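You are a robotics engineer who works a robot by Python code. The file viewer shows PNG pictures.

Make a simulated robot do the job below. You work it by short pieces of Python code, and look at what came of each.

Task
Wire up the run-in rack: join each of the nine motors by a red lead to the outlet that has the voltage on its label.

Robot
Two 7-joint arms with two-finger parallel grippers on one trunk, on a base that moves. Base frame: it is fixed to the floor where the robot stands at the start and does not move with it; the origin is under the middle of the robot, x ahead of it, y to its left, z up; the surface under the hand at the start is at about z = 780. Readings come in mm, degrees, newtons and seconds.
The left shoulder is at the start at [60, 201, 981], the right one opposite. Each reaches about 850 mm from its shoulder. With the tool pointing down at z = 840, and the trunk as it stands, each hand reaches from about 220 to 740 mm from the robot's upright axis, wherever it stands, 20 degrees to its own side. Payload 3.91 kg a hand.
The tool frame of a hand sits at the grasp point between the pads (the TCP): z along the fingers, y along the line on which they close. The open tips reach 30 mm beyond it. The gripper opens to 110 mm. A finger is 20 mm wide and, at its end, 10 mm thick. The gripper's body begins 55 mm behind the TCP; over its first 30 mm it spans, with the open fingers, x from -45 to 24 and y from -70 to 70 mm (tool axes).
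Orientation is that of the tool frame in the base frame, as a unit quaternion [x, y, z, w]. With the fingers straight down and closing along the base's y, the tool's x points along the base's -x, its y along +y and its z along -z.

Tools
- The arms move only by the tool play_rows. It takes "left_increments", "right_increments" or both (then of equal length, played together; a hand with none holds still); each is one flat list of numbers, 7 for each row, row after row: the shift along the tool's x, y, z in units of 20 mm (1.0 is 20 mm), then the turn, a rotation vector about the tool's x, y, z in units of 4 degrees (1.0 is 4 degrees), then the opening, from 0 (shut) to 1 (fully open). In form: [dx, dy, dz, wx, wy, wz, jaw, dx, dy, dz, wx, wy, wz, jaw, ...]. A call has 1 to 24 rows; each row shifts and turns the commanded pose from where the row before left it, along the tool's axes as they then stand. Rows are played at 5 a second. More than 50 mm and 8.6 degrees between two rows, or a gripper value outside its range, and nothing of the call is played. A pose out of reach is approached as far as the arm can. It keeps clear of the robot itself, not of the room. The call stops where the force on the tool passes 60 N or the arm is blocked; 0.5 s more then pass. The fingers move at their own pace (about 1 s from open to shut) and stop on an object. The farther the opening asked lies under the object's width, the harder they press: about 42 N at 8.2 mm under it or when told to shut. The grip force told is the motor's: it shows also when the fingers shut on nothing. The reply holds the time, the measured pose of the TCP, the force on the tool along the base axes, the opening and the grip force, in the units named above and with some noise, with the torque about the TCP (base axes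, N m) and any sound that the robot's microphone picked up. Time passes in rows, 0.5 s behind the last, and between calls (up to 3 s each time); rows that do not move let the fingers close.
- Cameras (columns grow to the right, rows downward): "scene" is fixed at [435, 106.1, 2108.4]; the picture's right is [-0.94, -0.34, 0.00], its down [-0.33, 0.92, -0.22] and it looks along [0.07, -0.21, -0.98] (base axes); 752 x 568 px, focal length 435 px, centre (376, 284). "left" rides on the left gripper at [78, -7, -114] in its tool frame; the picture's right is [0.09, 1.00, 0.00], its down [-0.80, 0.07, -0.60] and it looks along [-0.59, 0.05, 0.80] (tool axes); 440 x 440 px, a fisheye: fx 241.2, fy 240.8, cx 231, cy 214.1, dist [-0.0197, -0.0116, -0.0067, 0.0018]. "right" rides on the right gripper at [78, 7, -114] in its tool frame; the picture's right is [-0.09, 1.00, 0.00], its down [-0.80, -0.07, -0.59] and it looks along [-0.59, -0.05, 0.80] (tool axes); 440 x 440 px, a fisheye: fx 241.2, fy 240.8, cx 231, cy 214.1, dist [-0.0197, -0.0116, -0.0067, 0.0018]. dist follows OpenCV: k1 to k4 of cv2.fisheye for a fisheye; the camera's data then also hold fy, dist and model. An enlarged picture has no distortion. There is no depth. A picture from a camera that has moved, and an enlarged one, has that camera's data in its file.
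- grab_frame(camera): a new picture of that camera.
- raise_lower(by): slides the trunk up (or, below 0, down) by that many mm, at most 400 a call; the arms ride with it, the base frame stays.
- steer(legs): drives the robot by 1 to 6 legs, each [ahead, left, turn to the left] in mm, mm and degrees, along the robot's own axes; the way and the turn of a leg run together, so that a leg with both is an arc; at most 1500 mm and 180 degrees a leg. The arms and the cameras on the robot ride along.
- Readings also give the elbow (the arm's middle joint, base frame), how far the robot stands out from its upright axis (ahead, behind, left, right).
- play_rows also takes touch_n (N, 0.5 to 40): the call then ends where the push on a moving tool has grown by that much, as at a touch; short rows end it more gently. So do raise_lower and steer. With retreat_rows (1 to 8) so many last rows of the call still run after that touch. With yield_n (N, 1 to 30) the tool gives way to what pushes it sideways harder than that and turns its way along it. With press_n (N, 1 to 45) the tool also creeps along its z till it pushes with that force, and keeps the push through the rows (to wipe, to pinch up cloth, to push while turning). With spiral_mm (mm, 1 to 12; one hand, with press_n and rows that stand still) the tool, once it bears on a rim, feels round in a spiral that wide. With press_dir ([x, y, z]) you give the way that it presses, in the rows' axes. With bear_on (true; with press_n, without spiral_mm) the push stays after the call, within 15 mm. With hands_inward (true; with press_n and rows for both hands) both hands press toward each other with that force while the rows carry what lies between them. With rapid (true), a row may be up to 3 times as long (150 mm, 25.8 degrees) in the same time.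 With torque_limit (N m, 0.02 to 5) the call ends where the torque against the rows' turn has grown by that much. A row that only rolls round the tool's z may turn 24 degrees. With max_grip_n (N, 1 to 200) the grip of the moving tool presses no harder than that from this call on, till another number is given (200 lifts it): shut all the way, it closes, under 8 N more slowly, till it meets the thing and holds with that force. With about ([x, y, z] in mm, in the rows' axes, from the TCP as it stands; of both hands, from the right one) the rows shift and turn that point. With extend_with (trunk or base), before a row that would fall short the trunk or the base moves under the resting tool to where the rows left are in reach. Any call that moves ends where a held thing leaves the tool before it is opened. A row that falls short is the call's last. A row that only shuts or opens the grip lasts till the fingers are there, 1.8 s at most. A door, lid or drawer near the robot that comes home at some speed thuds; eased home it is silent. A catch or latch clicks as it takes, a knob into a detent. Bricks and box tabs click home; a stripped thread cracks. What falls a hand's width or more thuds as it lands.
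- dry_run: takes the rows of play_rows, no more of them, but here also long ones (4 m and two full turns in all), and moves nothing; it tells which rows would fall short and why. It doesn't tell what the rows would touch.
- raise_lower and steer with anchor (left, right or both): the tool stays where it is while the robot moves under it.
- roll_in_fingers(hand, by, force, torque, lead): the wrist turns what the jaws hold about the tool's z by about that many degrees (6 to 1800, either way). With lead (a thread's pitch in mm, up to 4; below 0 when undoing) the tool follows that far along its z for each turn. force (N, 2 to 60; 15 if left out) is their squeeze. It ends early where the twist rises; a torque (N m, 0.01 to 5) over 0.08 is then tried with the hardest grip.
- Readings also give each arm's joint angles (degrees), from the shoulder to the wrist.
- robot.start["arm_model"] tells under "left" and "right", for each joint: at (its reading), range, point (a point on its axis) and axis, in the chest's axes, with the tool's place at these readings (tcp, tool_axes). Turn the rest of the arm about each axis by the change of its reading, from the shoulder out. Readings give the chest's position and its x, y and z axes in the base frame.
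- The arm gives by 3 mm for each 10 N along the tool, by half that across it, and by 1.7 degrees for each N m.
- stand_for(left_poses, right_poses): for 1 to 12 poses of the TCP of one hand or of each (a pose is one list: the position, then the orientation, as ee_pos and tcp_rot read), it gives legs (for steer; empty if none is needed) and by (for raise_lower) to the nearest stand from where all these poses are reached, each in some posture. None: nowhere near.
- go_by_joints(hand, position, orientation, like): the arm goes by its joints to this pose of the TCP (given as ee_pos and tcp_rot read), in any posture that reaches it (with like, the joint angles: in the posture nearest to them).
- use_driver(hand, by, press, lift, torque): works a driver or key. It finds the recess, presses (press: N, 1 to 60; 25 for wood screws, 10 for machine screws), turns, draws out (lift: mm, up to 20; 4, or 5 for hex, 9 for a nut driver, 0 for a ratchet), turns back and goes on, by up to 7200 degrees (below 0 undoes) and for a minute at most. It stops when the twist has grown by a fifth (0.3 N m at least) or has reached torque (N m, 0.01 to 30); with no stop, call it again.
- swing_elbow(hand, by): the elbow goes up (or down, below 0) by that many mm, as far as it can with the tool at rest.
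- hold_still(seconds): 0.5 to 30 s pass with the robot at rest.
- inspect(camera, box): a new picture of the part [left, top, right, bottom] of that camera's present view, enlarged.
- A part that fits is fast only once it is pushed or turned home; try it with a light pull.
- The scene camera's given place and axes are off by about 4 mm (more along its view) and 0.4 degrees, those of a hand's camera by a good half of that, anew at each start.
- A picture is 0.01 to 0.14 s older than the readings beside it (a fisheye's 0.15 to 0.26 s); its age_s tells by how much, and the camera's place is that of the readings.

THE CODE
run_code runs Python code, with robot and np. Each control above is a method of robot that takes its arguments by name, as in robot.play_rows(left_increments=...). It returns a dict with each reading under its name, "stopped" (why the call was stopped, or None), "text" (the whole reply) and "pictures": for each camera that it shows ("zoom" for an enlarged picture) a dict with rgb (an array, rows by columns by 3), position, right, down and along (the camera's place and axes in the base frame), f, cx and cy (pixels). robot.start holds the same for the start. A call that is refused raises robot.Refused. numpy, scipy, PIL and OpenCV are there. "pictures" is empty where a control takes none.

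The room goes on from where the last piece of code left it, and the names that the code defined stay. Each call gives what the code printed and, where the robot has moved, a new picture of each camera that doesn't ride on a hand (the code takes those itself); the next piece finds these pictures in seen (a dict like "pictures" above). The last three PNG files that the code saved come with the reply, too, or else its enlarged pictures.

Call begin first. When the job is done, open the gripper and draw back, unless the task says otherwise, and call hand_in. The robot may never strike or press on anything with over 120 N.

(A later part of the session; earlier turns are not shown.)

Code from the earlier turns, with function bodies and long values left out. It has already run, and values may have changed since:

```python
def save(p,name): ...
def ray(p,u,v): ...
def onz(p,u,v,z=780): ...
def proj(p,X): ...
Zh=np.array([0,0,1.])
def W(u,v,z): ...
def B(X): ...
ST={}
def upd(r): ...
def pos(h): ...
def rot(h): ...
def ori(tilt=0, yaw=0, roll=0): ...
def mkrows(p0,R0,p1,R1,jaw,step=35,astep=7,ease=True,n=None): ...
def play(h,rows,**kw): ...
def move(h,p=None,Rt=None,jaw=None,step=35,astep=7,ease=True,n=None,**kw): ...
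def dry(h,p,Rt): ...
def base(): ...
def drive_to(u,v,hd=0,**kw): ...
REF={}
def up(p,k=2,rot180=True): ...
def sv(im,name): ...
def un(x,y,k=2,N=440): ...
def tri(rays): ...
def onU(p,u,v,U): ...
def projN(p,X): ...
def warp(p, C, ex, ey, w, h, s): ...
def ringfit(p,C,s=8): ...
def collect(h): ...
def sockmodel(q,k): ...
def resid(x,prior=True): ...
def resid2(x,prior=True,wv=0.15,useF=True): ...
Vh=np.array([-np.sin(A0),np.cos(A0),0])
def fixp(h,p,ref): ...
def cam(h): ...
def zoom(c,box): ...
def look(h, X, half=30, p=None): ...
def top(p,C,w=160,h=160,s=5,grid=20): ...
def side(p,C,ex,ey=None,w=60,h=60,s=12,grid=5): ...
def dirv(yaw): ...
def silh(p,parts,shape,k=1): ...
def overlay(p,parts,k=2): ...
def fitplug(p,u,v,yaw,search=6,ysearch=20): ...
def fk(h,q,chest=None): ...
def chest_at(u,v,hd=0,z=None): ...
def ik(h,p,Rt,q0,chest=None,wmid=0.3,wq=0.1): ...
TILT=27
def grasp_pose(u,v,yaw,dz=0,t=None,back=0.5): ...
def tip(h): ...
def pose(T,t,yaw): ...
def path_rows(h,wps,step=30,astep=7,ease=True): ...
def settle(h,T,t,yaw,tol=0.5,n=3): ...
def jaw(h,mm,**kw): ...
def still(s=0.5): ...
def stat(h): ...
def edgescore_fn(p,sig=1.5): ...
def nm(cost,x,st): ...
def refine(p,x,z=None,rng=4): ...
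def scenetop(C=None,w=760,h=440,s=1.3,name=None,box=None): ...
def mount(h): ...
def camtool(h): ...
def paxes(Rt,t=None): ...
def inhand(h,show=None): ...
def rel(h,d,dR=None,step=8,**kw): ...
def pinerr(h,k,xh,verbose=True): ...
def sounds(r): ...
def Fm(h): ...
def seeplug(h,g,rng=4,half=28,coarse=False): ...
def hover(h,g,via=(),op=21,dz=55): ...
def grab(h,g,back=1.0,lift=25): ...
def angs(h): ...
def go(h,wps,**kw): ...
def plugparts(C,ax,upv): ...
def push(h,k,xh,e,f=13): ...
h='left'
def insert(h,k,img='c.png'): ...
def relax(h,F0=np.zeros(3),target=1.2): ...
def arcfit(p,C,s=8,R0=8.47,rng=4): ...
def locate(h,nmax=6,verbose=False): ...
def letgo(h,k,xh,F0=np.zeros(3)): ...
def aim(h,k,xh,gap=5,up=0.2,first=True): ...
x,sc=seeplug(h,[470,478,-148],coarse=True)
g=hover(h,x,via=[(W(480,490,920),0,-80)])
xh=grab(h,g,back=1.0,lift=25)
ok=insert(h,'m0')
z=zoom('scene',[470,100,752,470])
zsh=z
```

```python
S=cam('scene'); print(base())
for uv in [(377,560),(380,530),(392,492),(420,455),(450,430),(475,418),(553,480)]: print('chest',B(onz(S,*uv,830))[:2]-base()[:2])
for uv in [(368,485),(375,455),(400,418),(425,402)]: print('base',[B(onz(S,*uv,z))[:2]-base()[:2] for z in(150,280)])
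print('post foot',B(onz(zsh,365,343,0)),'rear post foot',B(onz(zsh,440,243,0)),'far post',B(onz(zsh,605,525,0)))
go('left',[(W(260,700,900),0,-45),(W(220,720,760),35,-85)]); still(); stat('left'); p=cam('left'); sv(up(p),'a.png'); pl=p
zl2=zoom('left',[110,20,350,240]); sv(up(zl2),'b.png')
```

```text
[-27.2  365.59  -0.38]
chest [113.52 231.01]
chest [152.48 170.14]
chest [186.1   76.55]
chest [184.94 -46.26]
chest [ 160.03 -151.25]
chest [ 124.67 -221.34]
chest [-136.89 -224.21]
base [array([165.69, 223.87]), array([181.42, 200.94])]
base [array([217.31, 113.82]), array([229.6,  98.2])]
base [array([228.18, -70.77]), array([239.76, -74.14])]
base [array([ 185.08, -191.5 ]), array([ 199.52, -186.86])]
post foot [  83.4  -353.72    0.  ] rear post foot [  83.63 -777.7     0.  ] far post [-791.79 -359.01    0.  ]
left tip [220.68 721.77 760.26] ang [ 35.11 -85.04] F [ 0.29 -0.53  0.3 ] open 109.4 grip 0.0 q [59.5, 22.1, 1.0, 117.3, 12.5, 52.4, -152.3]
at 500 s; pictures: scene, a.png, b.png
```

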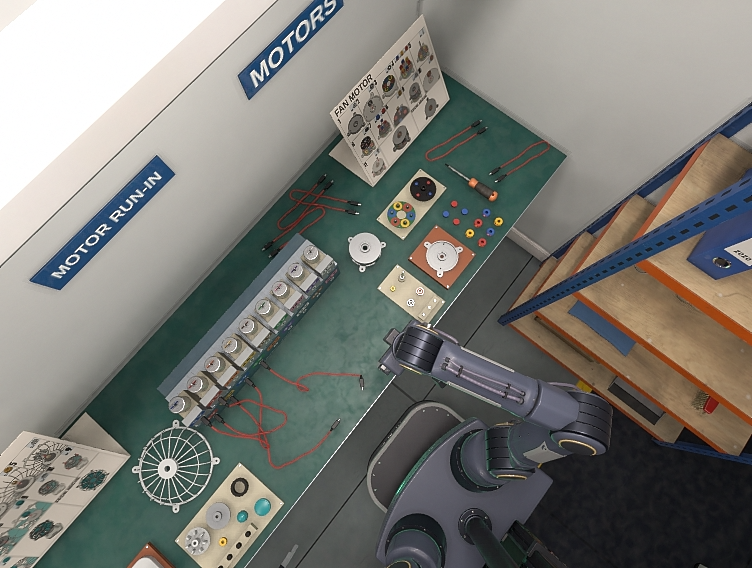

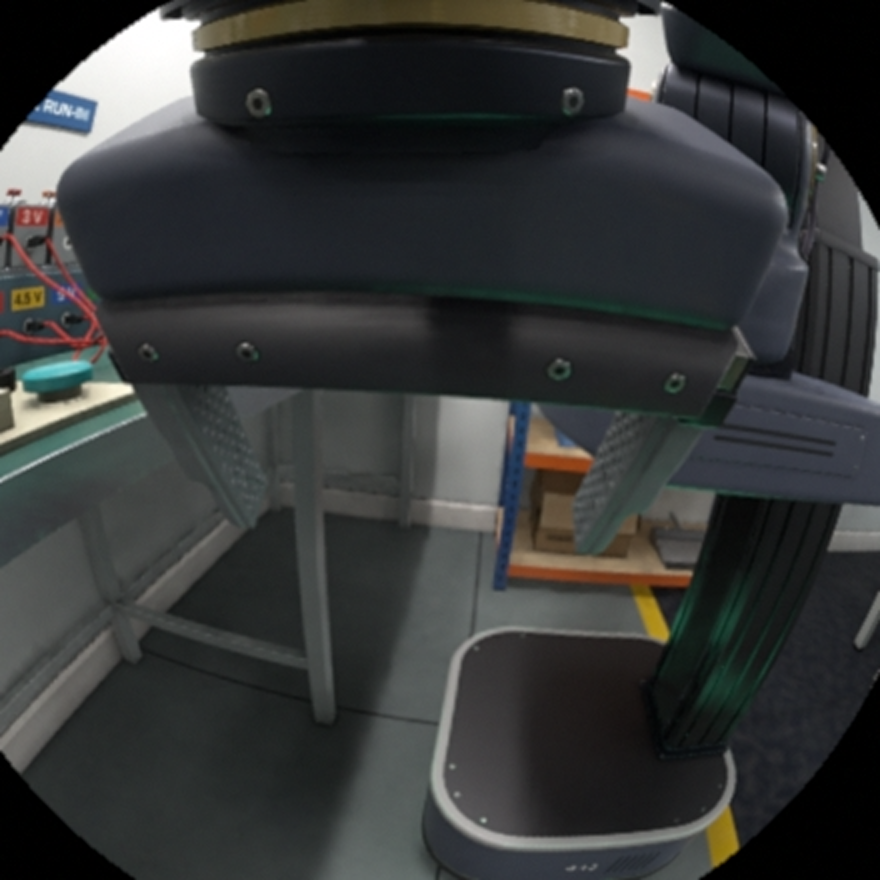

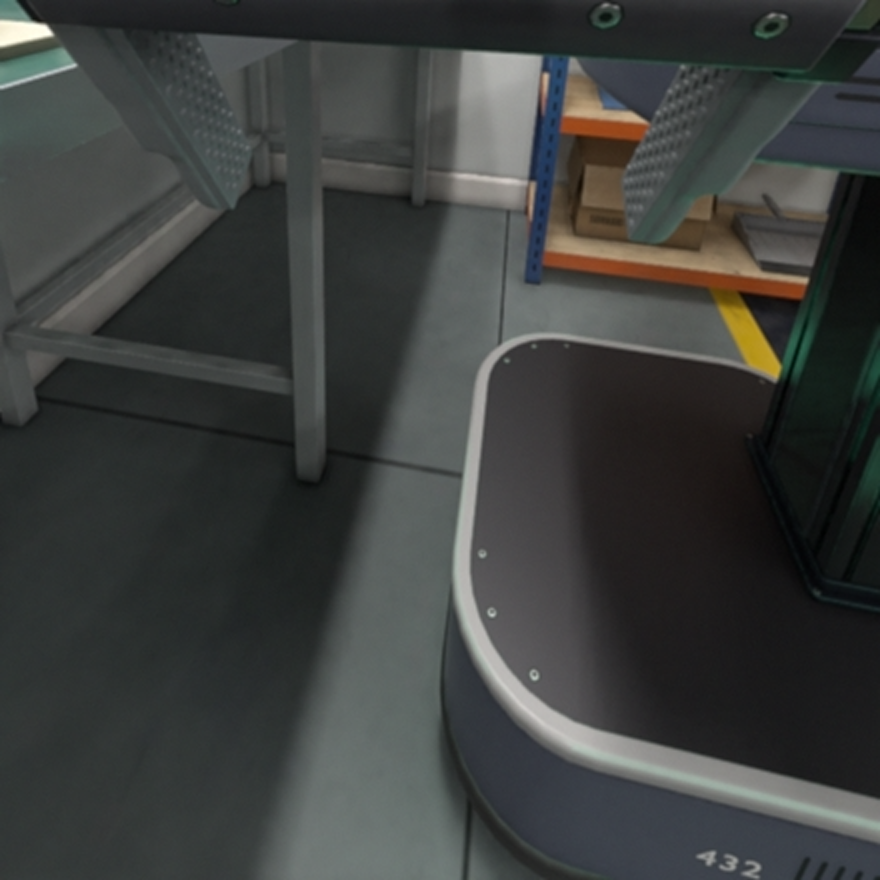

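```python
print('leg',B(onz(zl2,*un(298,482),0)),B(onz(zl2,*un(322,484),0)),B(onz(zl2,*un(326,470),0)),'leg2',B(onz(zl2,*un(420,206),0)),'post',B(onz(zl2,*un(534,284),0)), 'back leg',B(onz(zl2,*un(20,425),0)))
for z in(200,240,280):
    print(z,[ (B(onz(zl2,*un(*xy),z))[:2]-base()[:2]).round() for xy in[(456,560),(476,400),(550,335),(590,760),(480,670)]])
def onV(p,u,v,V):
    o,d=ray(p,u,v); return o+d*(V-o@Vh)/(d@Vh)
print('chest bottom side',B(onV(pl,*un(800,500),365+235)),B(onV(pl,*un(680,487),365+235)),'top',B(onV(pl,*un(800,392),365+235)))
print('apron',B(onU(pl,*un(20,545),375)),B(onU(pl,*un(20,478),355)))
go('left',[(W(260,700,950),0,-45),(W(400,600,1100),10,0)]); stat('left'); print(ST['trunk travel left (down, up)'],ST['chest position'],ST['stands out'])
```

```text
leg [465.42 253.35  -0.  ] [427.82 249.27  -0.  ] [429.62 225.4   -0.  ] leg2 [ 441.14 -690.47    0.  ] post [  91.54 -357.51    0.  ] back leg [959.14 247.01   0.  ]
200 [array([233.,  86.]), array([ 230., -131.]), array([ 120., -291.]), array([108., 216.]), array([201., 174.])]
240 [array([233., 112.]), array([230., -91.]), array([ 127., -241.]), array([116., 234.]), array([203., 195.])]
280 [array([232., 138.]), array([230., -51.]), array([ 133., -191.]), array([123., 252.]), array([204., 216.])]
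chest bottom side [-35.82 600.   734.58] [ 69.76 600.   736.22] top [-10.75 600.   808.37]
apron [375.   770.59 742.69] [355.   773.19 776.42]
left tip [ 399.8   598.89 1099.93] ang [ 9.68 -0.21] F [-0.07  0.5   1.1 ] open 109.4 grip 0.1 q [30.0, 5.9, 49.8, 84.4, -26.6, 89.0, 18.1]
[-423.0, 167.0] [94.8, 354.1, 977.5] [461.0, 287.0, 407.0, 367.0]
at 504 s; pictures: scene
```

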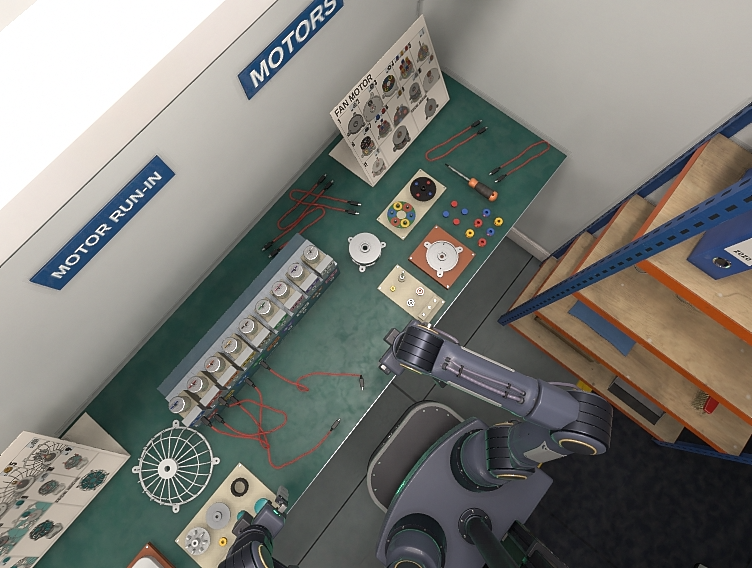

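```python
np.set_printoptions(precision=1)
def test(h,T,t,yaw,ch,hd):
    sg=1 if h=='left' else -1
    q,e=ik(h,*pose(T,t,yaw),np.array([0,60,20,70,-30,60,np.clip(25+sg*(yaw-hd),-165,165)]),ch); pts=fk(h,q,ch)[2]
    print('  ',h,B(T),t,yaw,'q',q.round(),'err',round(e,1),'elbow',B(pts[3]).round(),'wrist',B(pts[5]).round())
for st in[(160,30,30,1125),(150,20,20,1125)]:
    ch=chest_at(*st); print(st)
    for T,t,y in[(W(783,-131,786),27,202),(W(904,-155,786),27,-90),(W(868,-80,782),20,0),(W(800,-80,1280),27,0),(W(671,342,819),27,0),(W(671,85,819),27,0),(W(480,150,1240),27,0)]:
        test('right',T,t,y,ch,st[2])
    for T,t,y in[(W(402,405,786),27,-90),(W(415,268,786),27,135),(W(415,268,786),27,-225),(W(671,406,914),27,0)]:
        test('left',T,t,y,ch,st[2])
```

```text
(160, 30, 30, 1125)
   right [ 783. -131.  786.] 27 202 q [  54.   84.   70.   52.  -90.  104. -171.] err 2.6 elbow [ 617. -245. 1063.] wrist [879. -90. 996.]
   right [ 904. -155.  786.] 27 -90 q [ 21.  75. -16.  40. -34.  64. 113.] err 0.0 elbow [ 645.  -84. 1166.] wrist [904. -48. 995.]
   right [868. -80. 782.] 20 0 q [ 31.  56.   3.  81. -60.  21.  50.] err 0.0 elbow [ 621. -167. 1252.] wrist [ 788.  -80. 1003.]
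   right [ 800.  -80. 1280.] 27 0 q [  7.   7.   3.  71. -31.  74.  23.] err 0.0 elbow [ 409. -197. 1438.] wrist [ 693.  -80. 1489.]
   right [671. 342. 819.] 27 0 q [-32.  77.  -9.  70. -53.  40. 100.] err 0.0 elbow [ 486.  143. 1256.] wrist [ 564.  342. 1028.]
   right [671.  85. 819.] 27 0 q [   5.   54.    8.  118. -116.   42.  136.] err 0.0 elbow [ 593.  -58. 1304.] wrist [ 564.   85. 1028.]
   right [ 480.  150. 1240.] 27 0 q [-55.   9.   3.  99. -38.  89.  91.] err 0.0 elbow [ 374. -162. 1454.] wrist [ 373.  150. 1449.]
   left [402. 405. 786.] 27 -90 q [  37.   59.   24.   99.  -32.   44. -112.] err 0.0 elbow [ 200.  542. 1231.] wrist [402. 512. 995.]
   left [415. 268. 786.] 27 135 q [-54.  78. -30. 103.  -1.  38. 145.] err 0.0 elbow [ 391.  134. 1285.] wrist [490. 192. 995.]
   left [415. 268. 786.] 27 -225 q [  -5.   77.   28.  103.  -73.   73. -165.] err 0.0 elbow [ 393.  398. 1209.] wrist [490. 192. 995.]
   left [671. 406. 914.] 27 0 q [ -1.  54.  12.  83. -43.  26.   8.] err 0.0 elbow [ 317.  425. 1312.] wrist [ 564.  406. 1123.]
(150, 20, 20, 1125)
   right [ 783. -131.  786.] 27 202 q [  36.   89.   67.   43.  -90.  103. -171.] err 17.9 elbow [ 596. -234. 1066.] wrist [ 864.  -88. 1001.]
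   right [ 904. -155.  786.] 27 -90 q [ 14.  96.   1.   3. -48.  83. 104.] err 1.0 elbow [ 603. -100. 1066.] wrist [903. -49. 996.]
   right [868. -80. 782.] 20 0 q [ 18.  65.   4.  70. -54.  28.  44.] err 0.0 elbow [ 595. -181. 1227.] wrist [ 788.  -80. 1003.]
   right [ 800.  -80. 1280.] 27 0 q [  5.  20.  19.  61. -39.  79.  27.] err 0.0 elbow [ 424. -221. 1420.] wrist [ 693.  -80. 1489.]
   right [671. 342. 819.] 27 0 q [-35.  86.  -1.  54. -54.  48.  91.] err 0.0 elbow [ 473.  109. 1215.] wrist [ 564.  342. 1028.]
   right [671.  85. 819.] 27 0 q [  -1.   61.   14.  107. -107.   44.  123.] err 0.0 elbow [ 568.  -96. 1283.] wrist [ 564.   85. 1028.]
   right [ 480.  150. 1240.] 27 0 q [-45.  18.  19.  92. -41.  88.  88.] err 0.0 elbow [ 357. -162. 1453.] wrist [ 373.  150. 1449.]
   left [402. 405. 786.] 27 -90 q [  50.   54.   26.  102.  -32.   43. -114.] err 0.0 elbow [ 209.  540. 1239.] wrist [402. 512. 995.]
   left [415. 268. 786.] 27 135 q [-43.  73. -29. 109. -10.  34. 152.] err 0.0 elbow [ 417.  149. 1295.] wrist [490. 192. 995.]
   left [415. 268. 786.] 27 -225 q [   5.   71.   26.  109.  -75.   70. -162.] err 0.0 elbow [ 414.  399. 1217.] wrist [490. 192. 995.]
   left [671. 406. 914.] 27 0 q [ 10.  48.  11.  89. -43.  23.   8.] err 0.0 elbow [ 327.  424. 1325.] wrist [ 564.  406. 1123.]
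at 504 s; pictures: none, as the robot has not moved
```

```python
st=(155,20,40,1125); ch=chest_at(*st)
for T,t,y in[(W(783,-131,786),27,202),(W(904,-155,786),27,-90),(W(868,-80,782),20,0),(W(671,342,819),27,0),(W(480,200,1240),27,0)]: test('right',T,t,y,ch,st[2])
r=upd(robot.raise_lower(by=148)); print(r['stopped'],ST['chest position'],ST['trunk travel left (down, up)'])
r=upd(robot.steer(legs=[[0,0,40]])); print(r['stopped'],base())
drive_to(60,150,40); drive_to(130,30,40); print(ST['stands out']); stat('left'); stat('right')
```

```text
right [ 783. -131.  786.] 27 202 q [  65.   75.   60.   58.  -77.   96. -171.] err 0.0 elbow [ 633. -244. 1104.] wrist [882. -91. 995.]
   right [ 904. -155.  786.] 27 -90 q [ 31.  68. -17.  49. -33.  59. 114.] err 0.0 elbow [ 660.  -71. 1189.] wrist [904. -48. 995.]
   right [868. -80. 782.] 20 0 q [ 39.  51.  -2.  86. -55.  15.  48.] err 0.0 elbow [ 633. -140. 1267.] wrist [ 788.  -80. 1003.]
   right [671. 342. 819.] 27 0 q [-23.  71. -10.  78. -59.  39. 106.] err 0.0 elbow [ 503.  155. 1270.] wrist [ 564.  342. 1028.]
   right [ 480.  200. 1240.] 27 0 q [-59.  13.  -7.  95. -38.  90.  94.] err 0.0 elbow [ 392. -111. 1457.] wrist [ 373.  200. 1449.]
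None [95.6, 354.2, 1126.4] [-571.0, 19.0]
None [-29.  366.7  38.8]
base [ 61.6 145.5  40.7] None
base [132.   27.9  39.5] None
[461.0, 287.0, 408.0, 366.0]
left tip [ 303.2  486.5 1249.1] ang [ 9.7 40. ] F [-0.4  0.2 -0.2] open 109.4 grip 0.0 q [32.5, 6.1, 52.8, 84.3, -26.9, 89.3, 18.2]
right tip [ 596.9  143.8 1248.2] ang [ 9.8 40.7] F [ 0.2 -0.3  0.4] open 98.8 grip 0.1 q [-35.3, 6.4, -18.6, 83.9, -19.9, 86.2, 14.9]
at 512 s; pictures: scene
```

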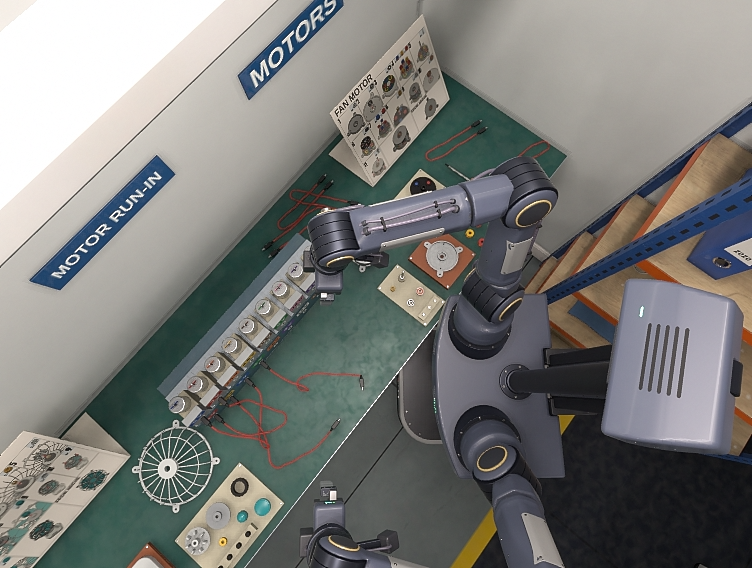

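```python
drive_to(156,20,base()[2]); h='right'
go(h,[(W(720,0,1150),10,20),(W(830,-70,1000),0,0)],jaw=1); still(); stat(h); print(ST['chest position'])
p=cam(h); sv(top(p,W(860,-40,783),440,300,2.2),'a.png'); sv(up(p),'b.png')
for g in([783,-131,202],[798,-159,202],[904,-155,-90],[935,-159,-90]): print(seeplug(h,g,coarse=True))
sv(up(look(h,W(910,-60,783),80)),'c.png')
```

```text
base [155.4  20.8  39.6] None
right tip [ 828.6  -69.7 1002.1] ang [ 0.1 -0. ] F [-0.3 -0.   0. ] open 110.0 grip 0.0 q [9.9, 33.2, -34.9, 76.3, 2.9, 62.4, 0.7]
[155.0, -29.1, 1124.6]
(array([ 787.1, -126.1,  204. ]), np.float64(0.9201991044052342))
(array([ 800.6, -155.1,  203.7]), np.float64(0.9147115990260929))
(array([ 907.1, -151.7,  -91.3]), np.float64(0.8849966166630887))
(array([ 939. , -154.6,  -89.4]), np.float64(0.8884130207971709))
at 518 s; pictures: scene, a.png, b.png, c.png
```

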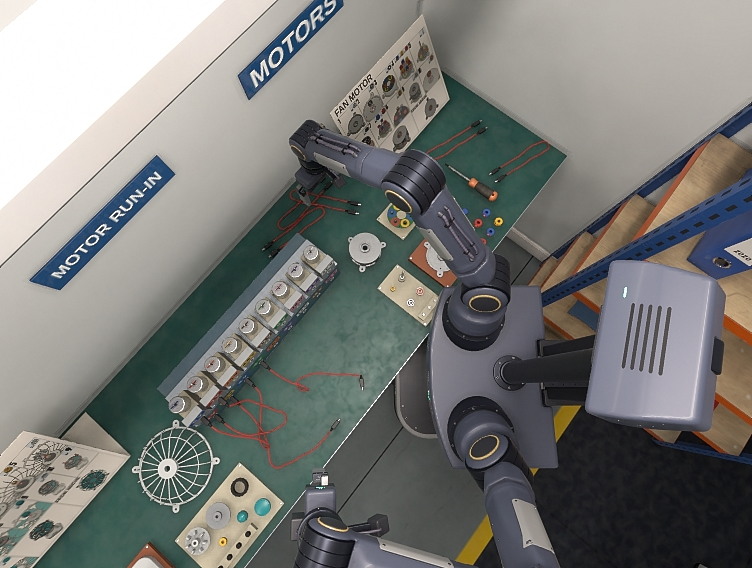

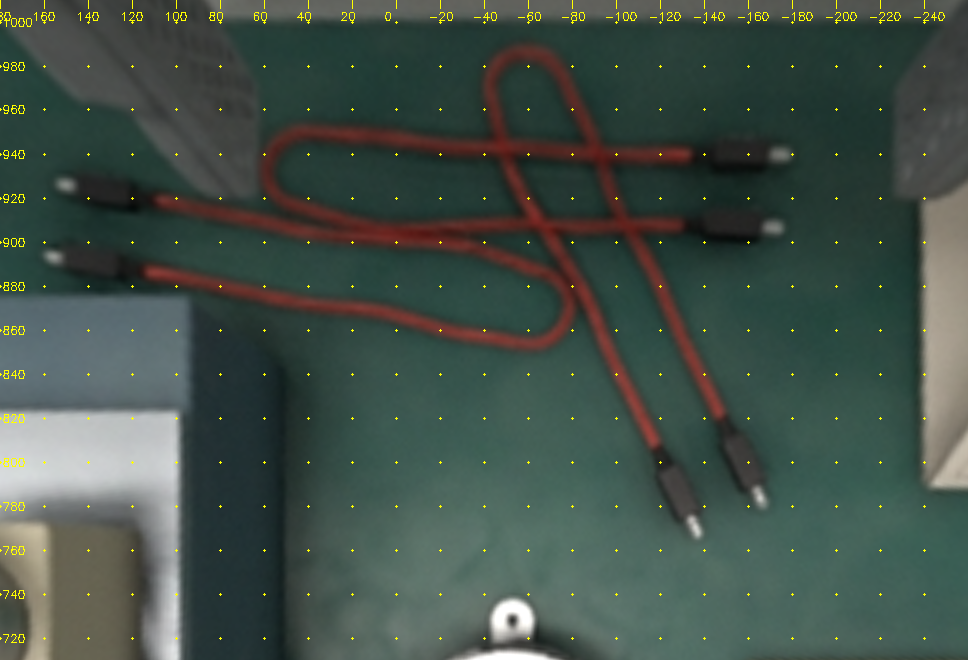

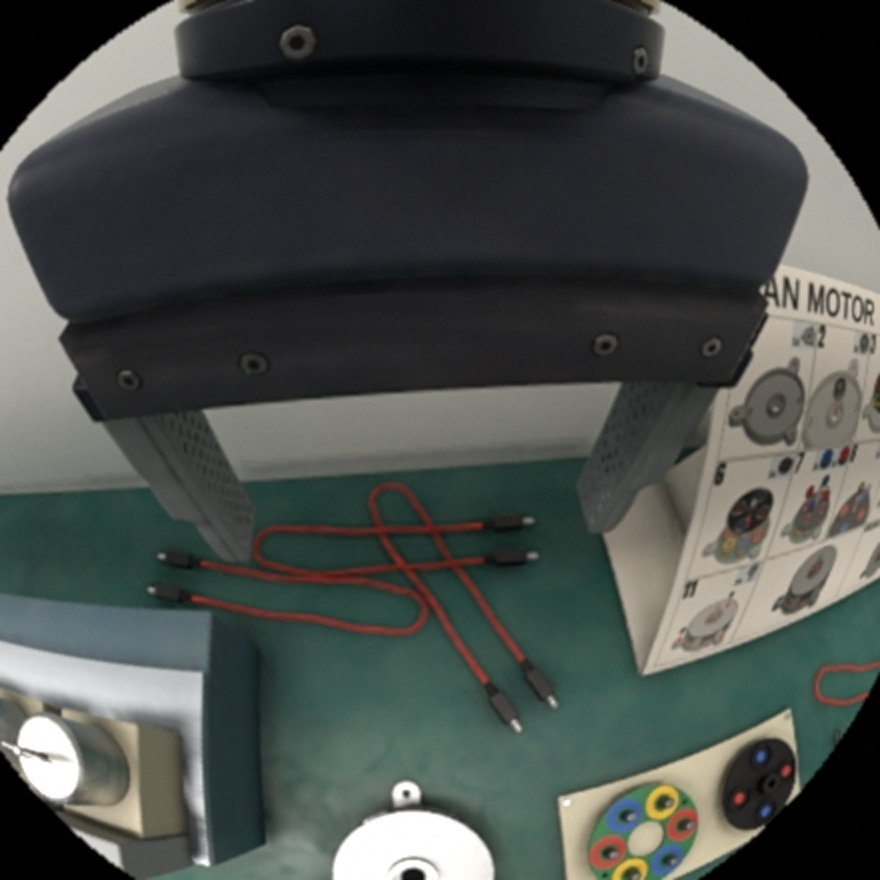

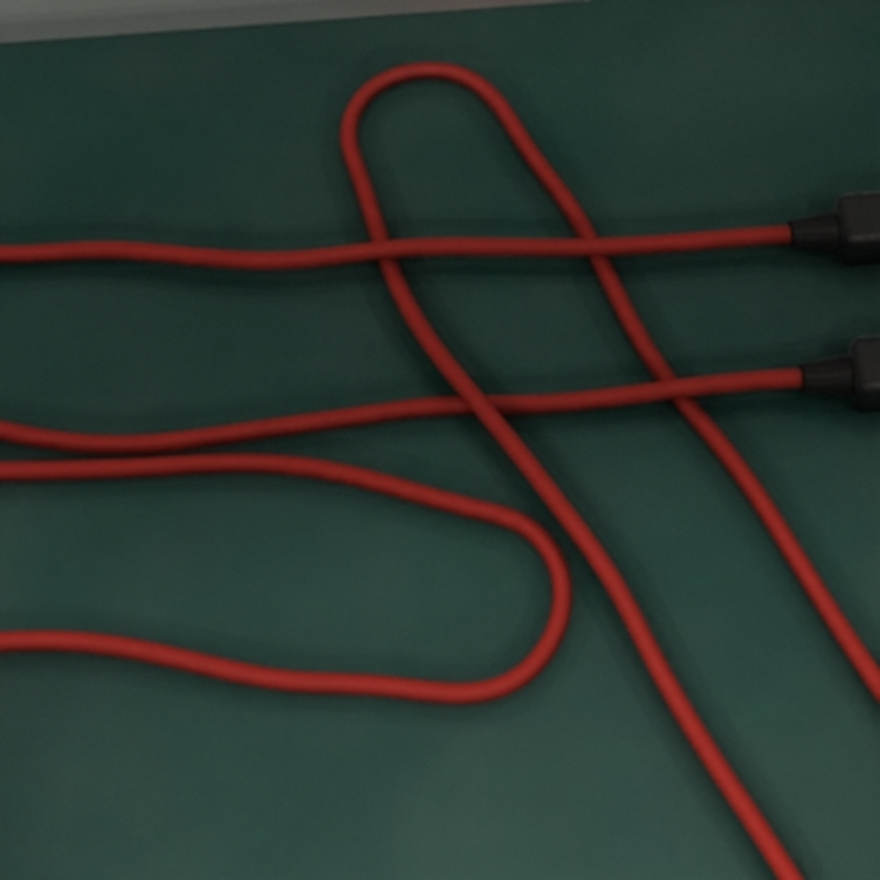

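```python
def cablefit(h,u,v,yaw,z=781.5,half=25,L=10):
    p=cam(h); zz=look(h,W(u,v,z),half,p); a=dirv(yaw); s=np.cross(Zh,a); S_=8
    im=warp(zz,W(u,v,z),a,s,2*L,24,S_).astype(float); red=np.clip((im[...,0]-im[...,1])/(im[...,0]+im[...,1]+10)-0.15,0,None)
    ys=(np.arange(im.shape[0])-(im.shape[0]-1)/2)/S_; xs=(np.arange(im.shape[1])-(im.shape[1]-1)/2)/S_
    m=red.sum(0)>1; c=(red*ys[:,None]).sum(0)[m]/red.sum(0)[m]; k=np.polyfit(xs[m],c,1)
    P=B(W(u,v,z)+s*k[1]); cablefit.z=zz
    return np.array([P[0],P[1],yaw+np.degrees(np.arctan(k[0]))]),float(np.std(c-np.polyval(k,xs[m]))),float(m.mean())
g,sd,fr=cablefit(h,861,-28,75); print(g,sd,fr)
go(h,[(W(850,-40,930),0,75),(W(g[0],g[1],830),0,g[2])],jaw=18/110,step=20); still(); stat(h)
g,sd,fr=cablefit(h,*g); print(g,sd,fr); sv(up(cam(h)),'a.png'); sv(up(cablefit.z),'b.png')
```

```text
[860.  -27.7  79.2] 0.15784495316923808 1.0
right tip [860.5 -28.5 829.6] ang [-0.  79.2] F [ 0.7 -0.1 -0.3] open 17.7 grip 0.1 q [25.5, 53.7, -14.5, 68.1, -6.5, 48.4, -68.6]
[861.1 -27.9  78.8] 0.15774302652352354 1.0
at 523 s; pictures: scene, a.png, b.png
```

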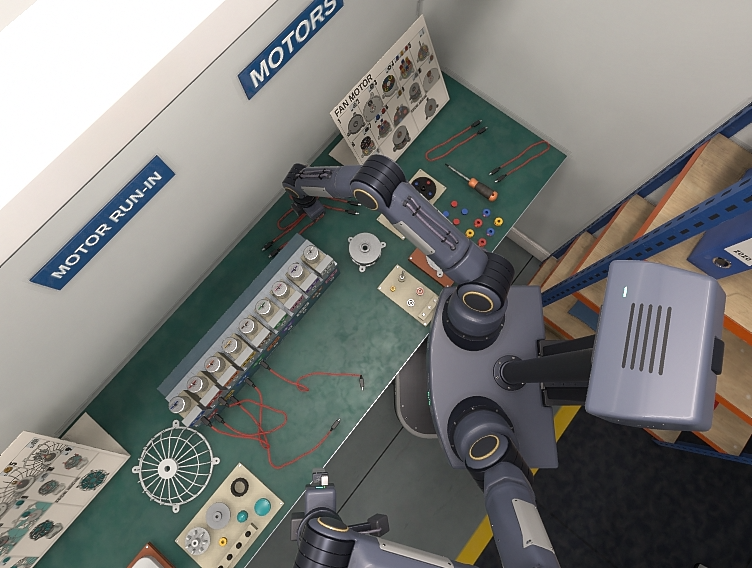

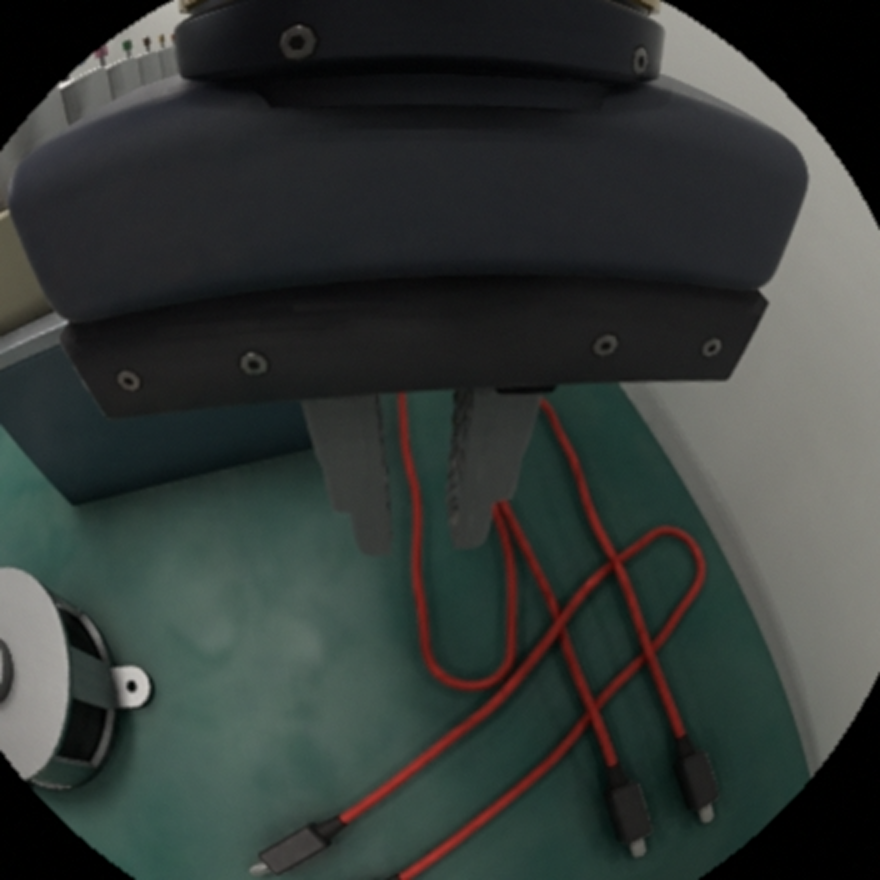

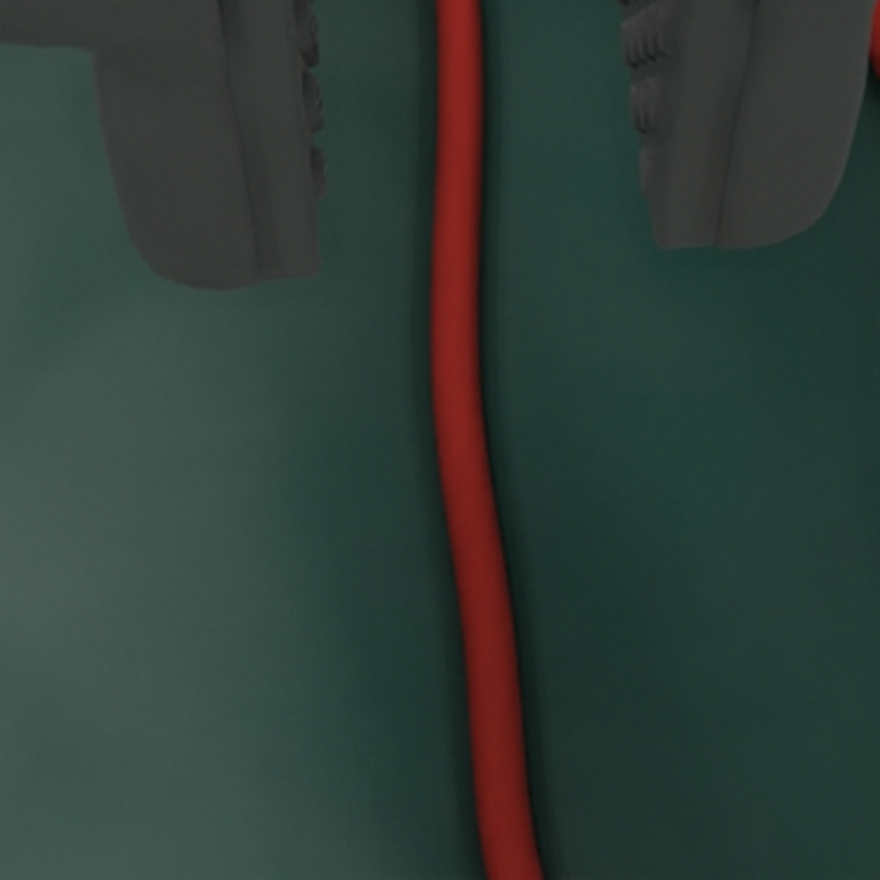

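```python
def pinch(h,g):
    T,Rt=camtool(h); d=W(g[0],g[1],791)-T; rel(h,d,step=10); r=rel(h,-16*Zh,step=1,touch_n=2.5); still(); stat(h)
    if not r['stopped'] or tip(h)[2]>783: print('odd'); return False
    rel(h,-0.3*Zh); jaw(h,0,max_grip_n=20); still(1); stat(h)
    rel(h,25*Zh,step=6); still(); stat(h); return True
if pinch(h,g): sv(up(look(h,tip(h),40)),'a.png')
```

```text
STOPPED: stopped in row 13 (right hand): the force on the tool changed by as much as was asked; the commanded pose now lies on the row's line, as far along as the tool got
right tip [860.1 -28.5 780.6] ang [-0.  79.2] F [-0.3 -0.3 -0.6] open 17.7 grip 0.1 q [27.5, 59.6, -13.9, 66.1, -6.5, 44.3, -68.7]
right tip [858.7 -28.9 781.1] ang [-0.  79.2] F [-0.5  0.   0.7] open 2.6 grip 23.3 q [27.4, 59.5, -13.9, 66.3, -6.6, 44.1, -68.6]
right tip [859.2 -28.7 804.9] ang [-0.  79.2] F [ 1.1  0.1 -0.1] open 2.6 grip 23.3 q [26.5, 56.5, -14.0, 67.5, -6.8, 46.0, -68.4]
at 533 s; pictures: scene, a.png
```

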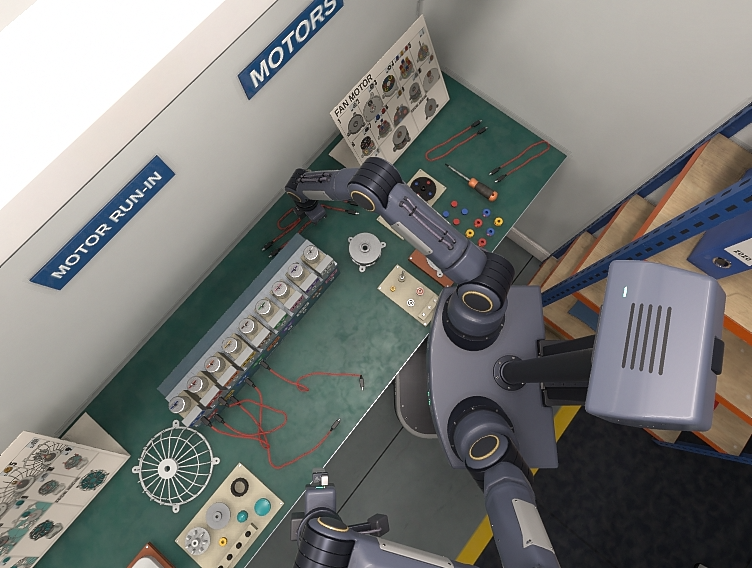

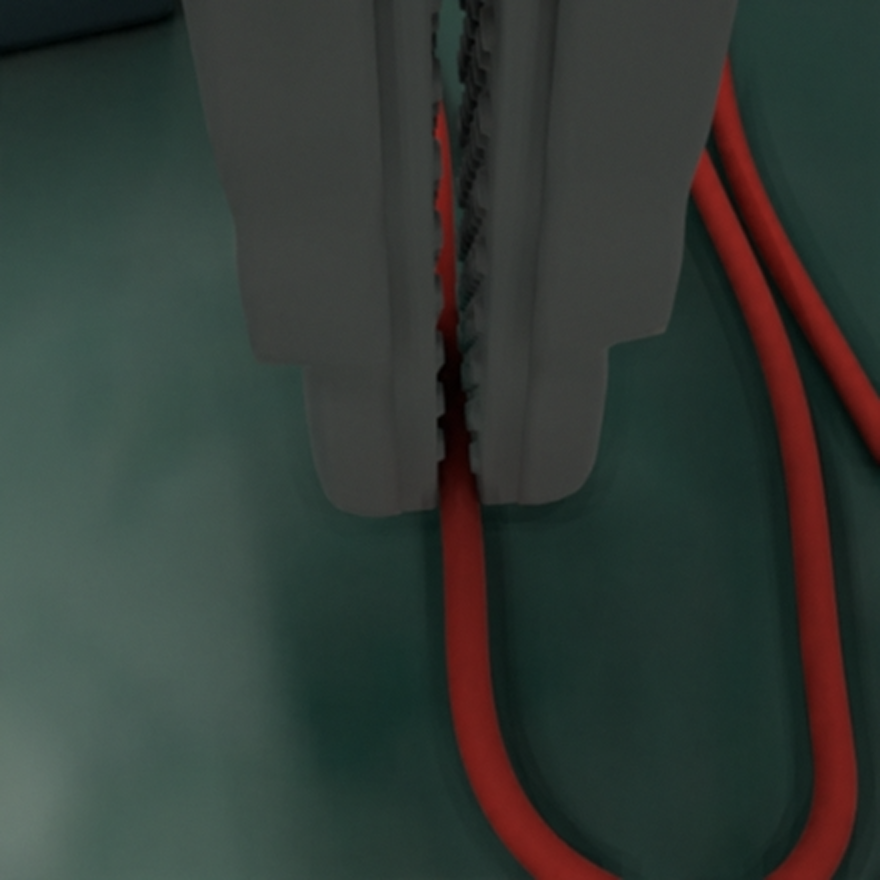

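```python
go(h,[(W(865,-55,900),0,79),(W(855,-55,1040),5,75),(W(835,-60,1170),10,70)],step=12); still(1.5); stat(h); sv(up(cam(h)),'a.png')
print(ST['chest position'])
```

```text
right tip [ 835.4  -60.8 1170. ] ang [10.  69.8] F [-0.2  0.3 -0.2] open 2.4 grip 23.2 q [20.9, 20.5, -12.2, 60.5, -3.7, 84.0, -63.5]
[154.6, -29.6, 1126.4]
at 543 s; pictures: scene, a.png
```

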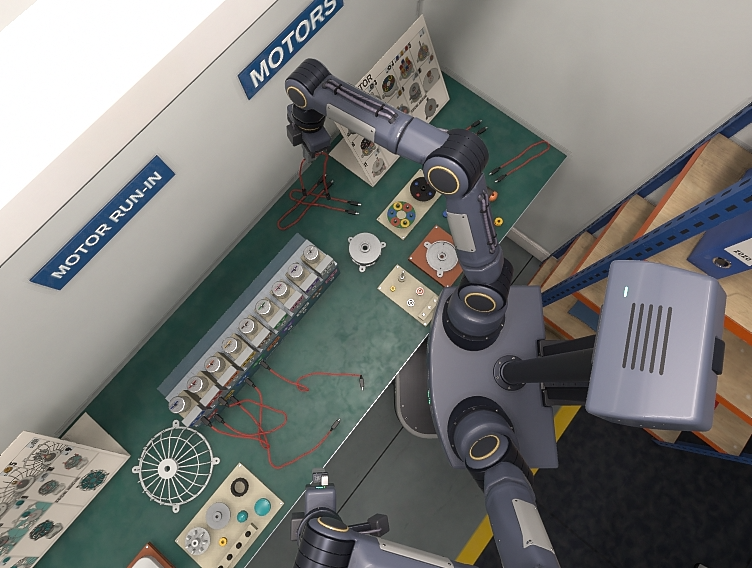

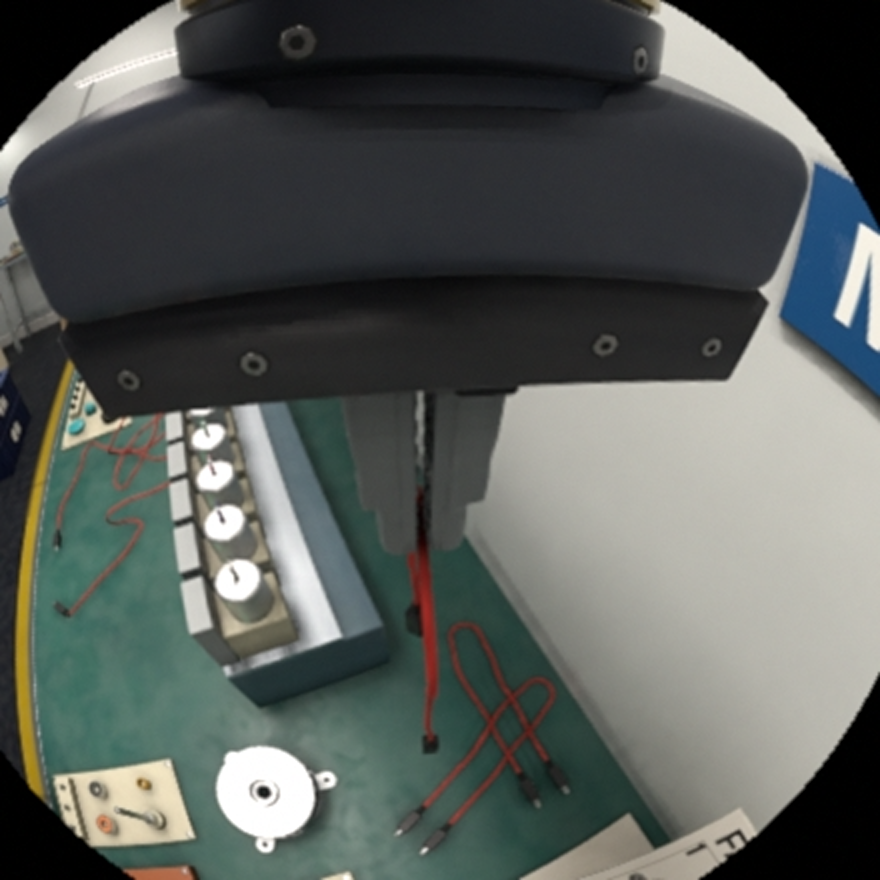

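```python
go(h,[(W(640,-50,1170),10,30),(W(540,60,1150),5,5),(W(520,220,1090),0,0)],step=14,astep=5); still(2); stat(h)
sv(up(cam(h)),'a.png')
go(h,[(W(520,220,1040),0,0),(W(520,180,970),0,0),(W(520,120,880),0,0),(W(520,65,800),0,0),(W(520,58,785),0,0)],step=9); still(); stat(h)
jaw(h,16,max_grip_n=200); go(h,[(W(520,58,830),0,0),(W(540,130,950),-5,0)],step=15); jaw(h,110); still(); p=cam(h); sv(top(p,W(520,200,783),400,340,2.3),'b.png')
```

```text
right tip [ 518.5  220.4 1087.3] ang [0.4 0.1] F [-0.3  0.4  0. ] open 2.4 grip 23.1 q [-8.2, 23.5, 25.2, 101.5, -28.7, 70.7, 84.8]
right tip [518.4  57.4 783.9] ang [-0.1  0.3] F [0.  0.  0.5] open 2.4 grip 23.0 q [1.4, 51.2, -8.7, 132.4, -112.9, 14.3, 146.0]
at 571 s; pictures: scene, a.png, b.png
```

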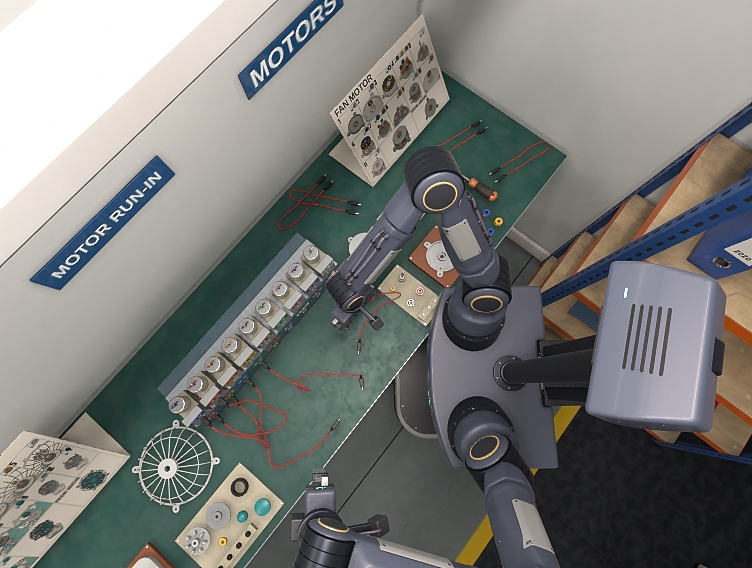

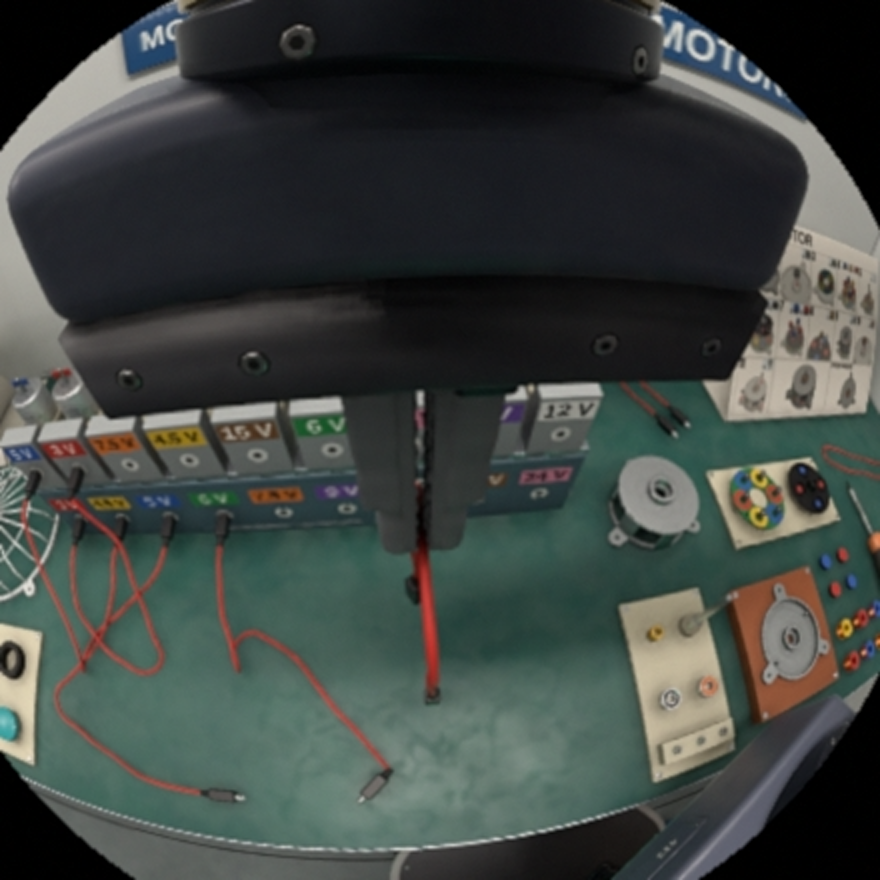

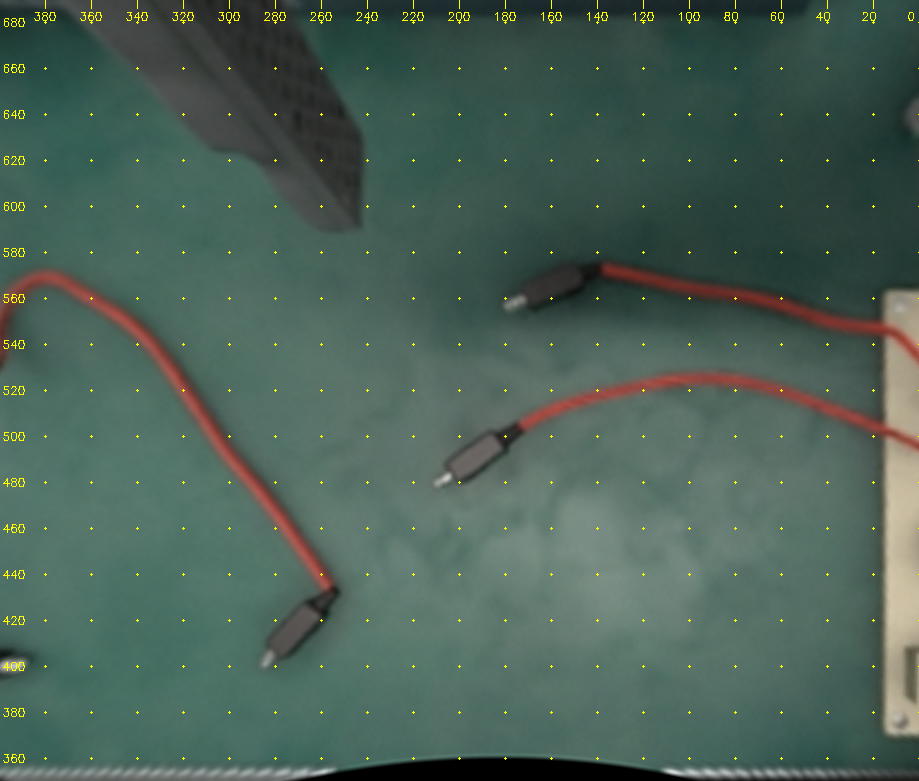

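```python
sv(up(look(h,W(490,-20,800),90)),'a.png'); z=zoom('scene',[330,150,520,330]); sv(top(z,W(480,-40,790),260,260,3,20),'b.png'); sv(top(REF[0],W(480,-40,790),260,260,3,20),'c.png')
```

```text
at 571 s; pictures: a.png, b.png, c.png
```

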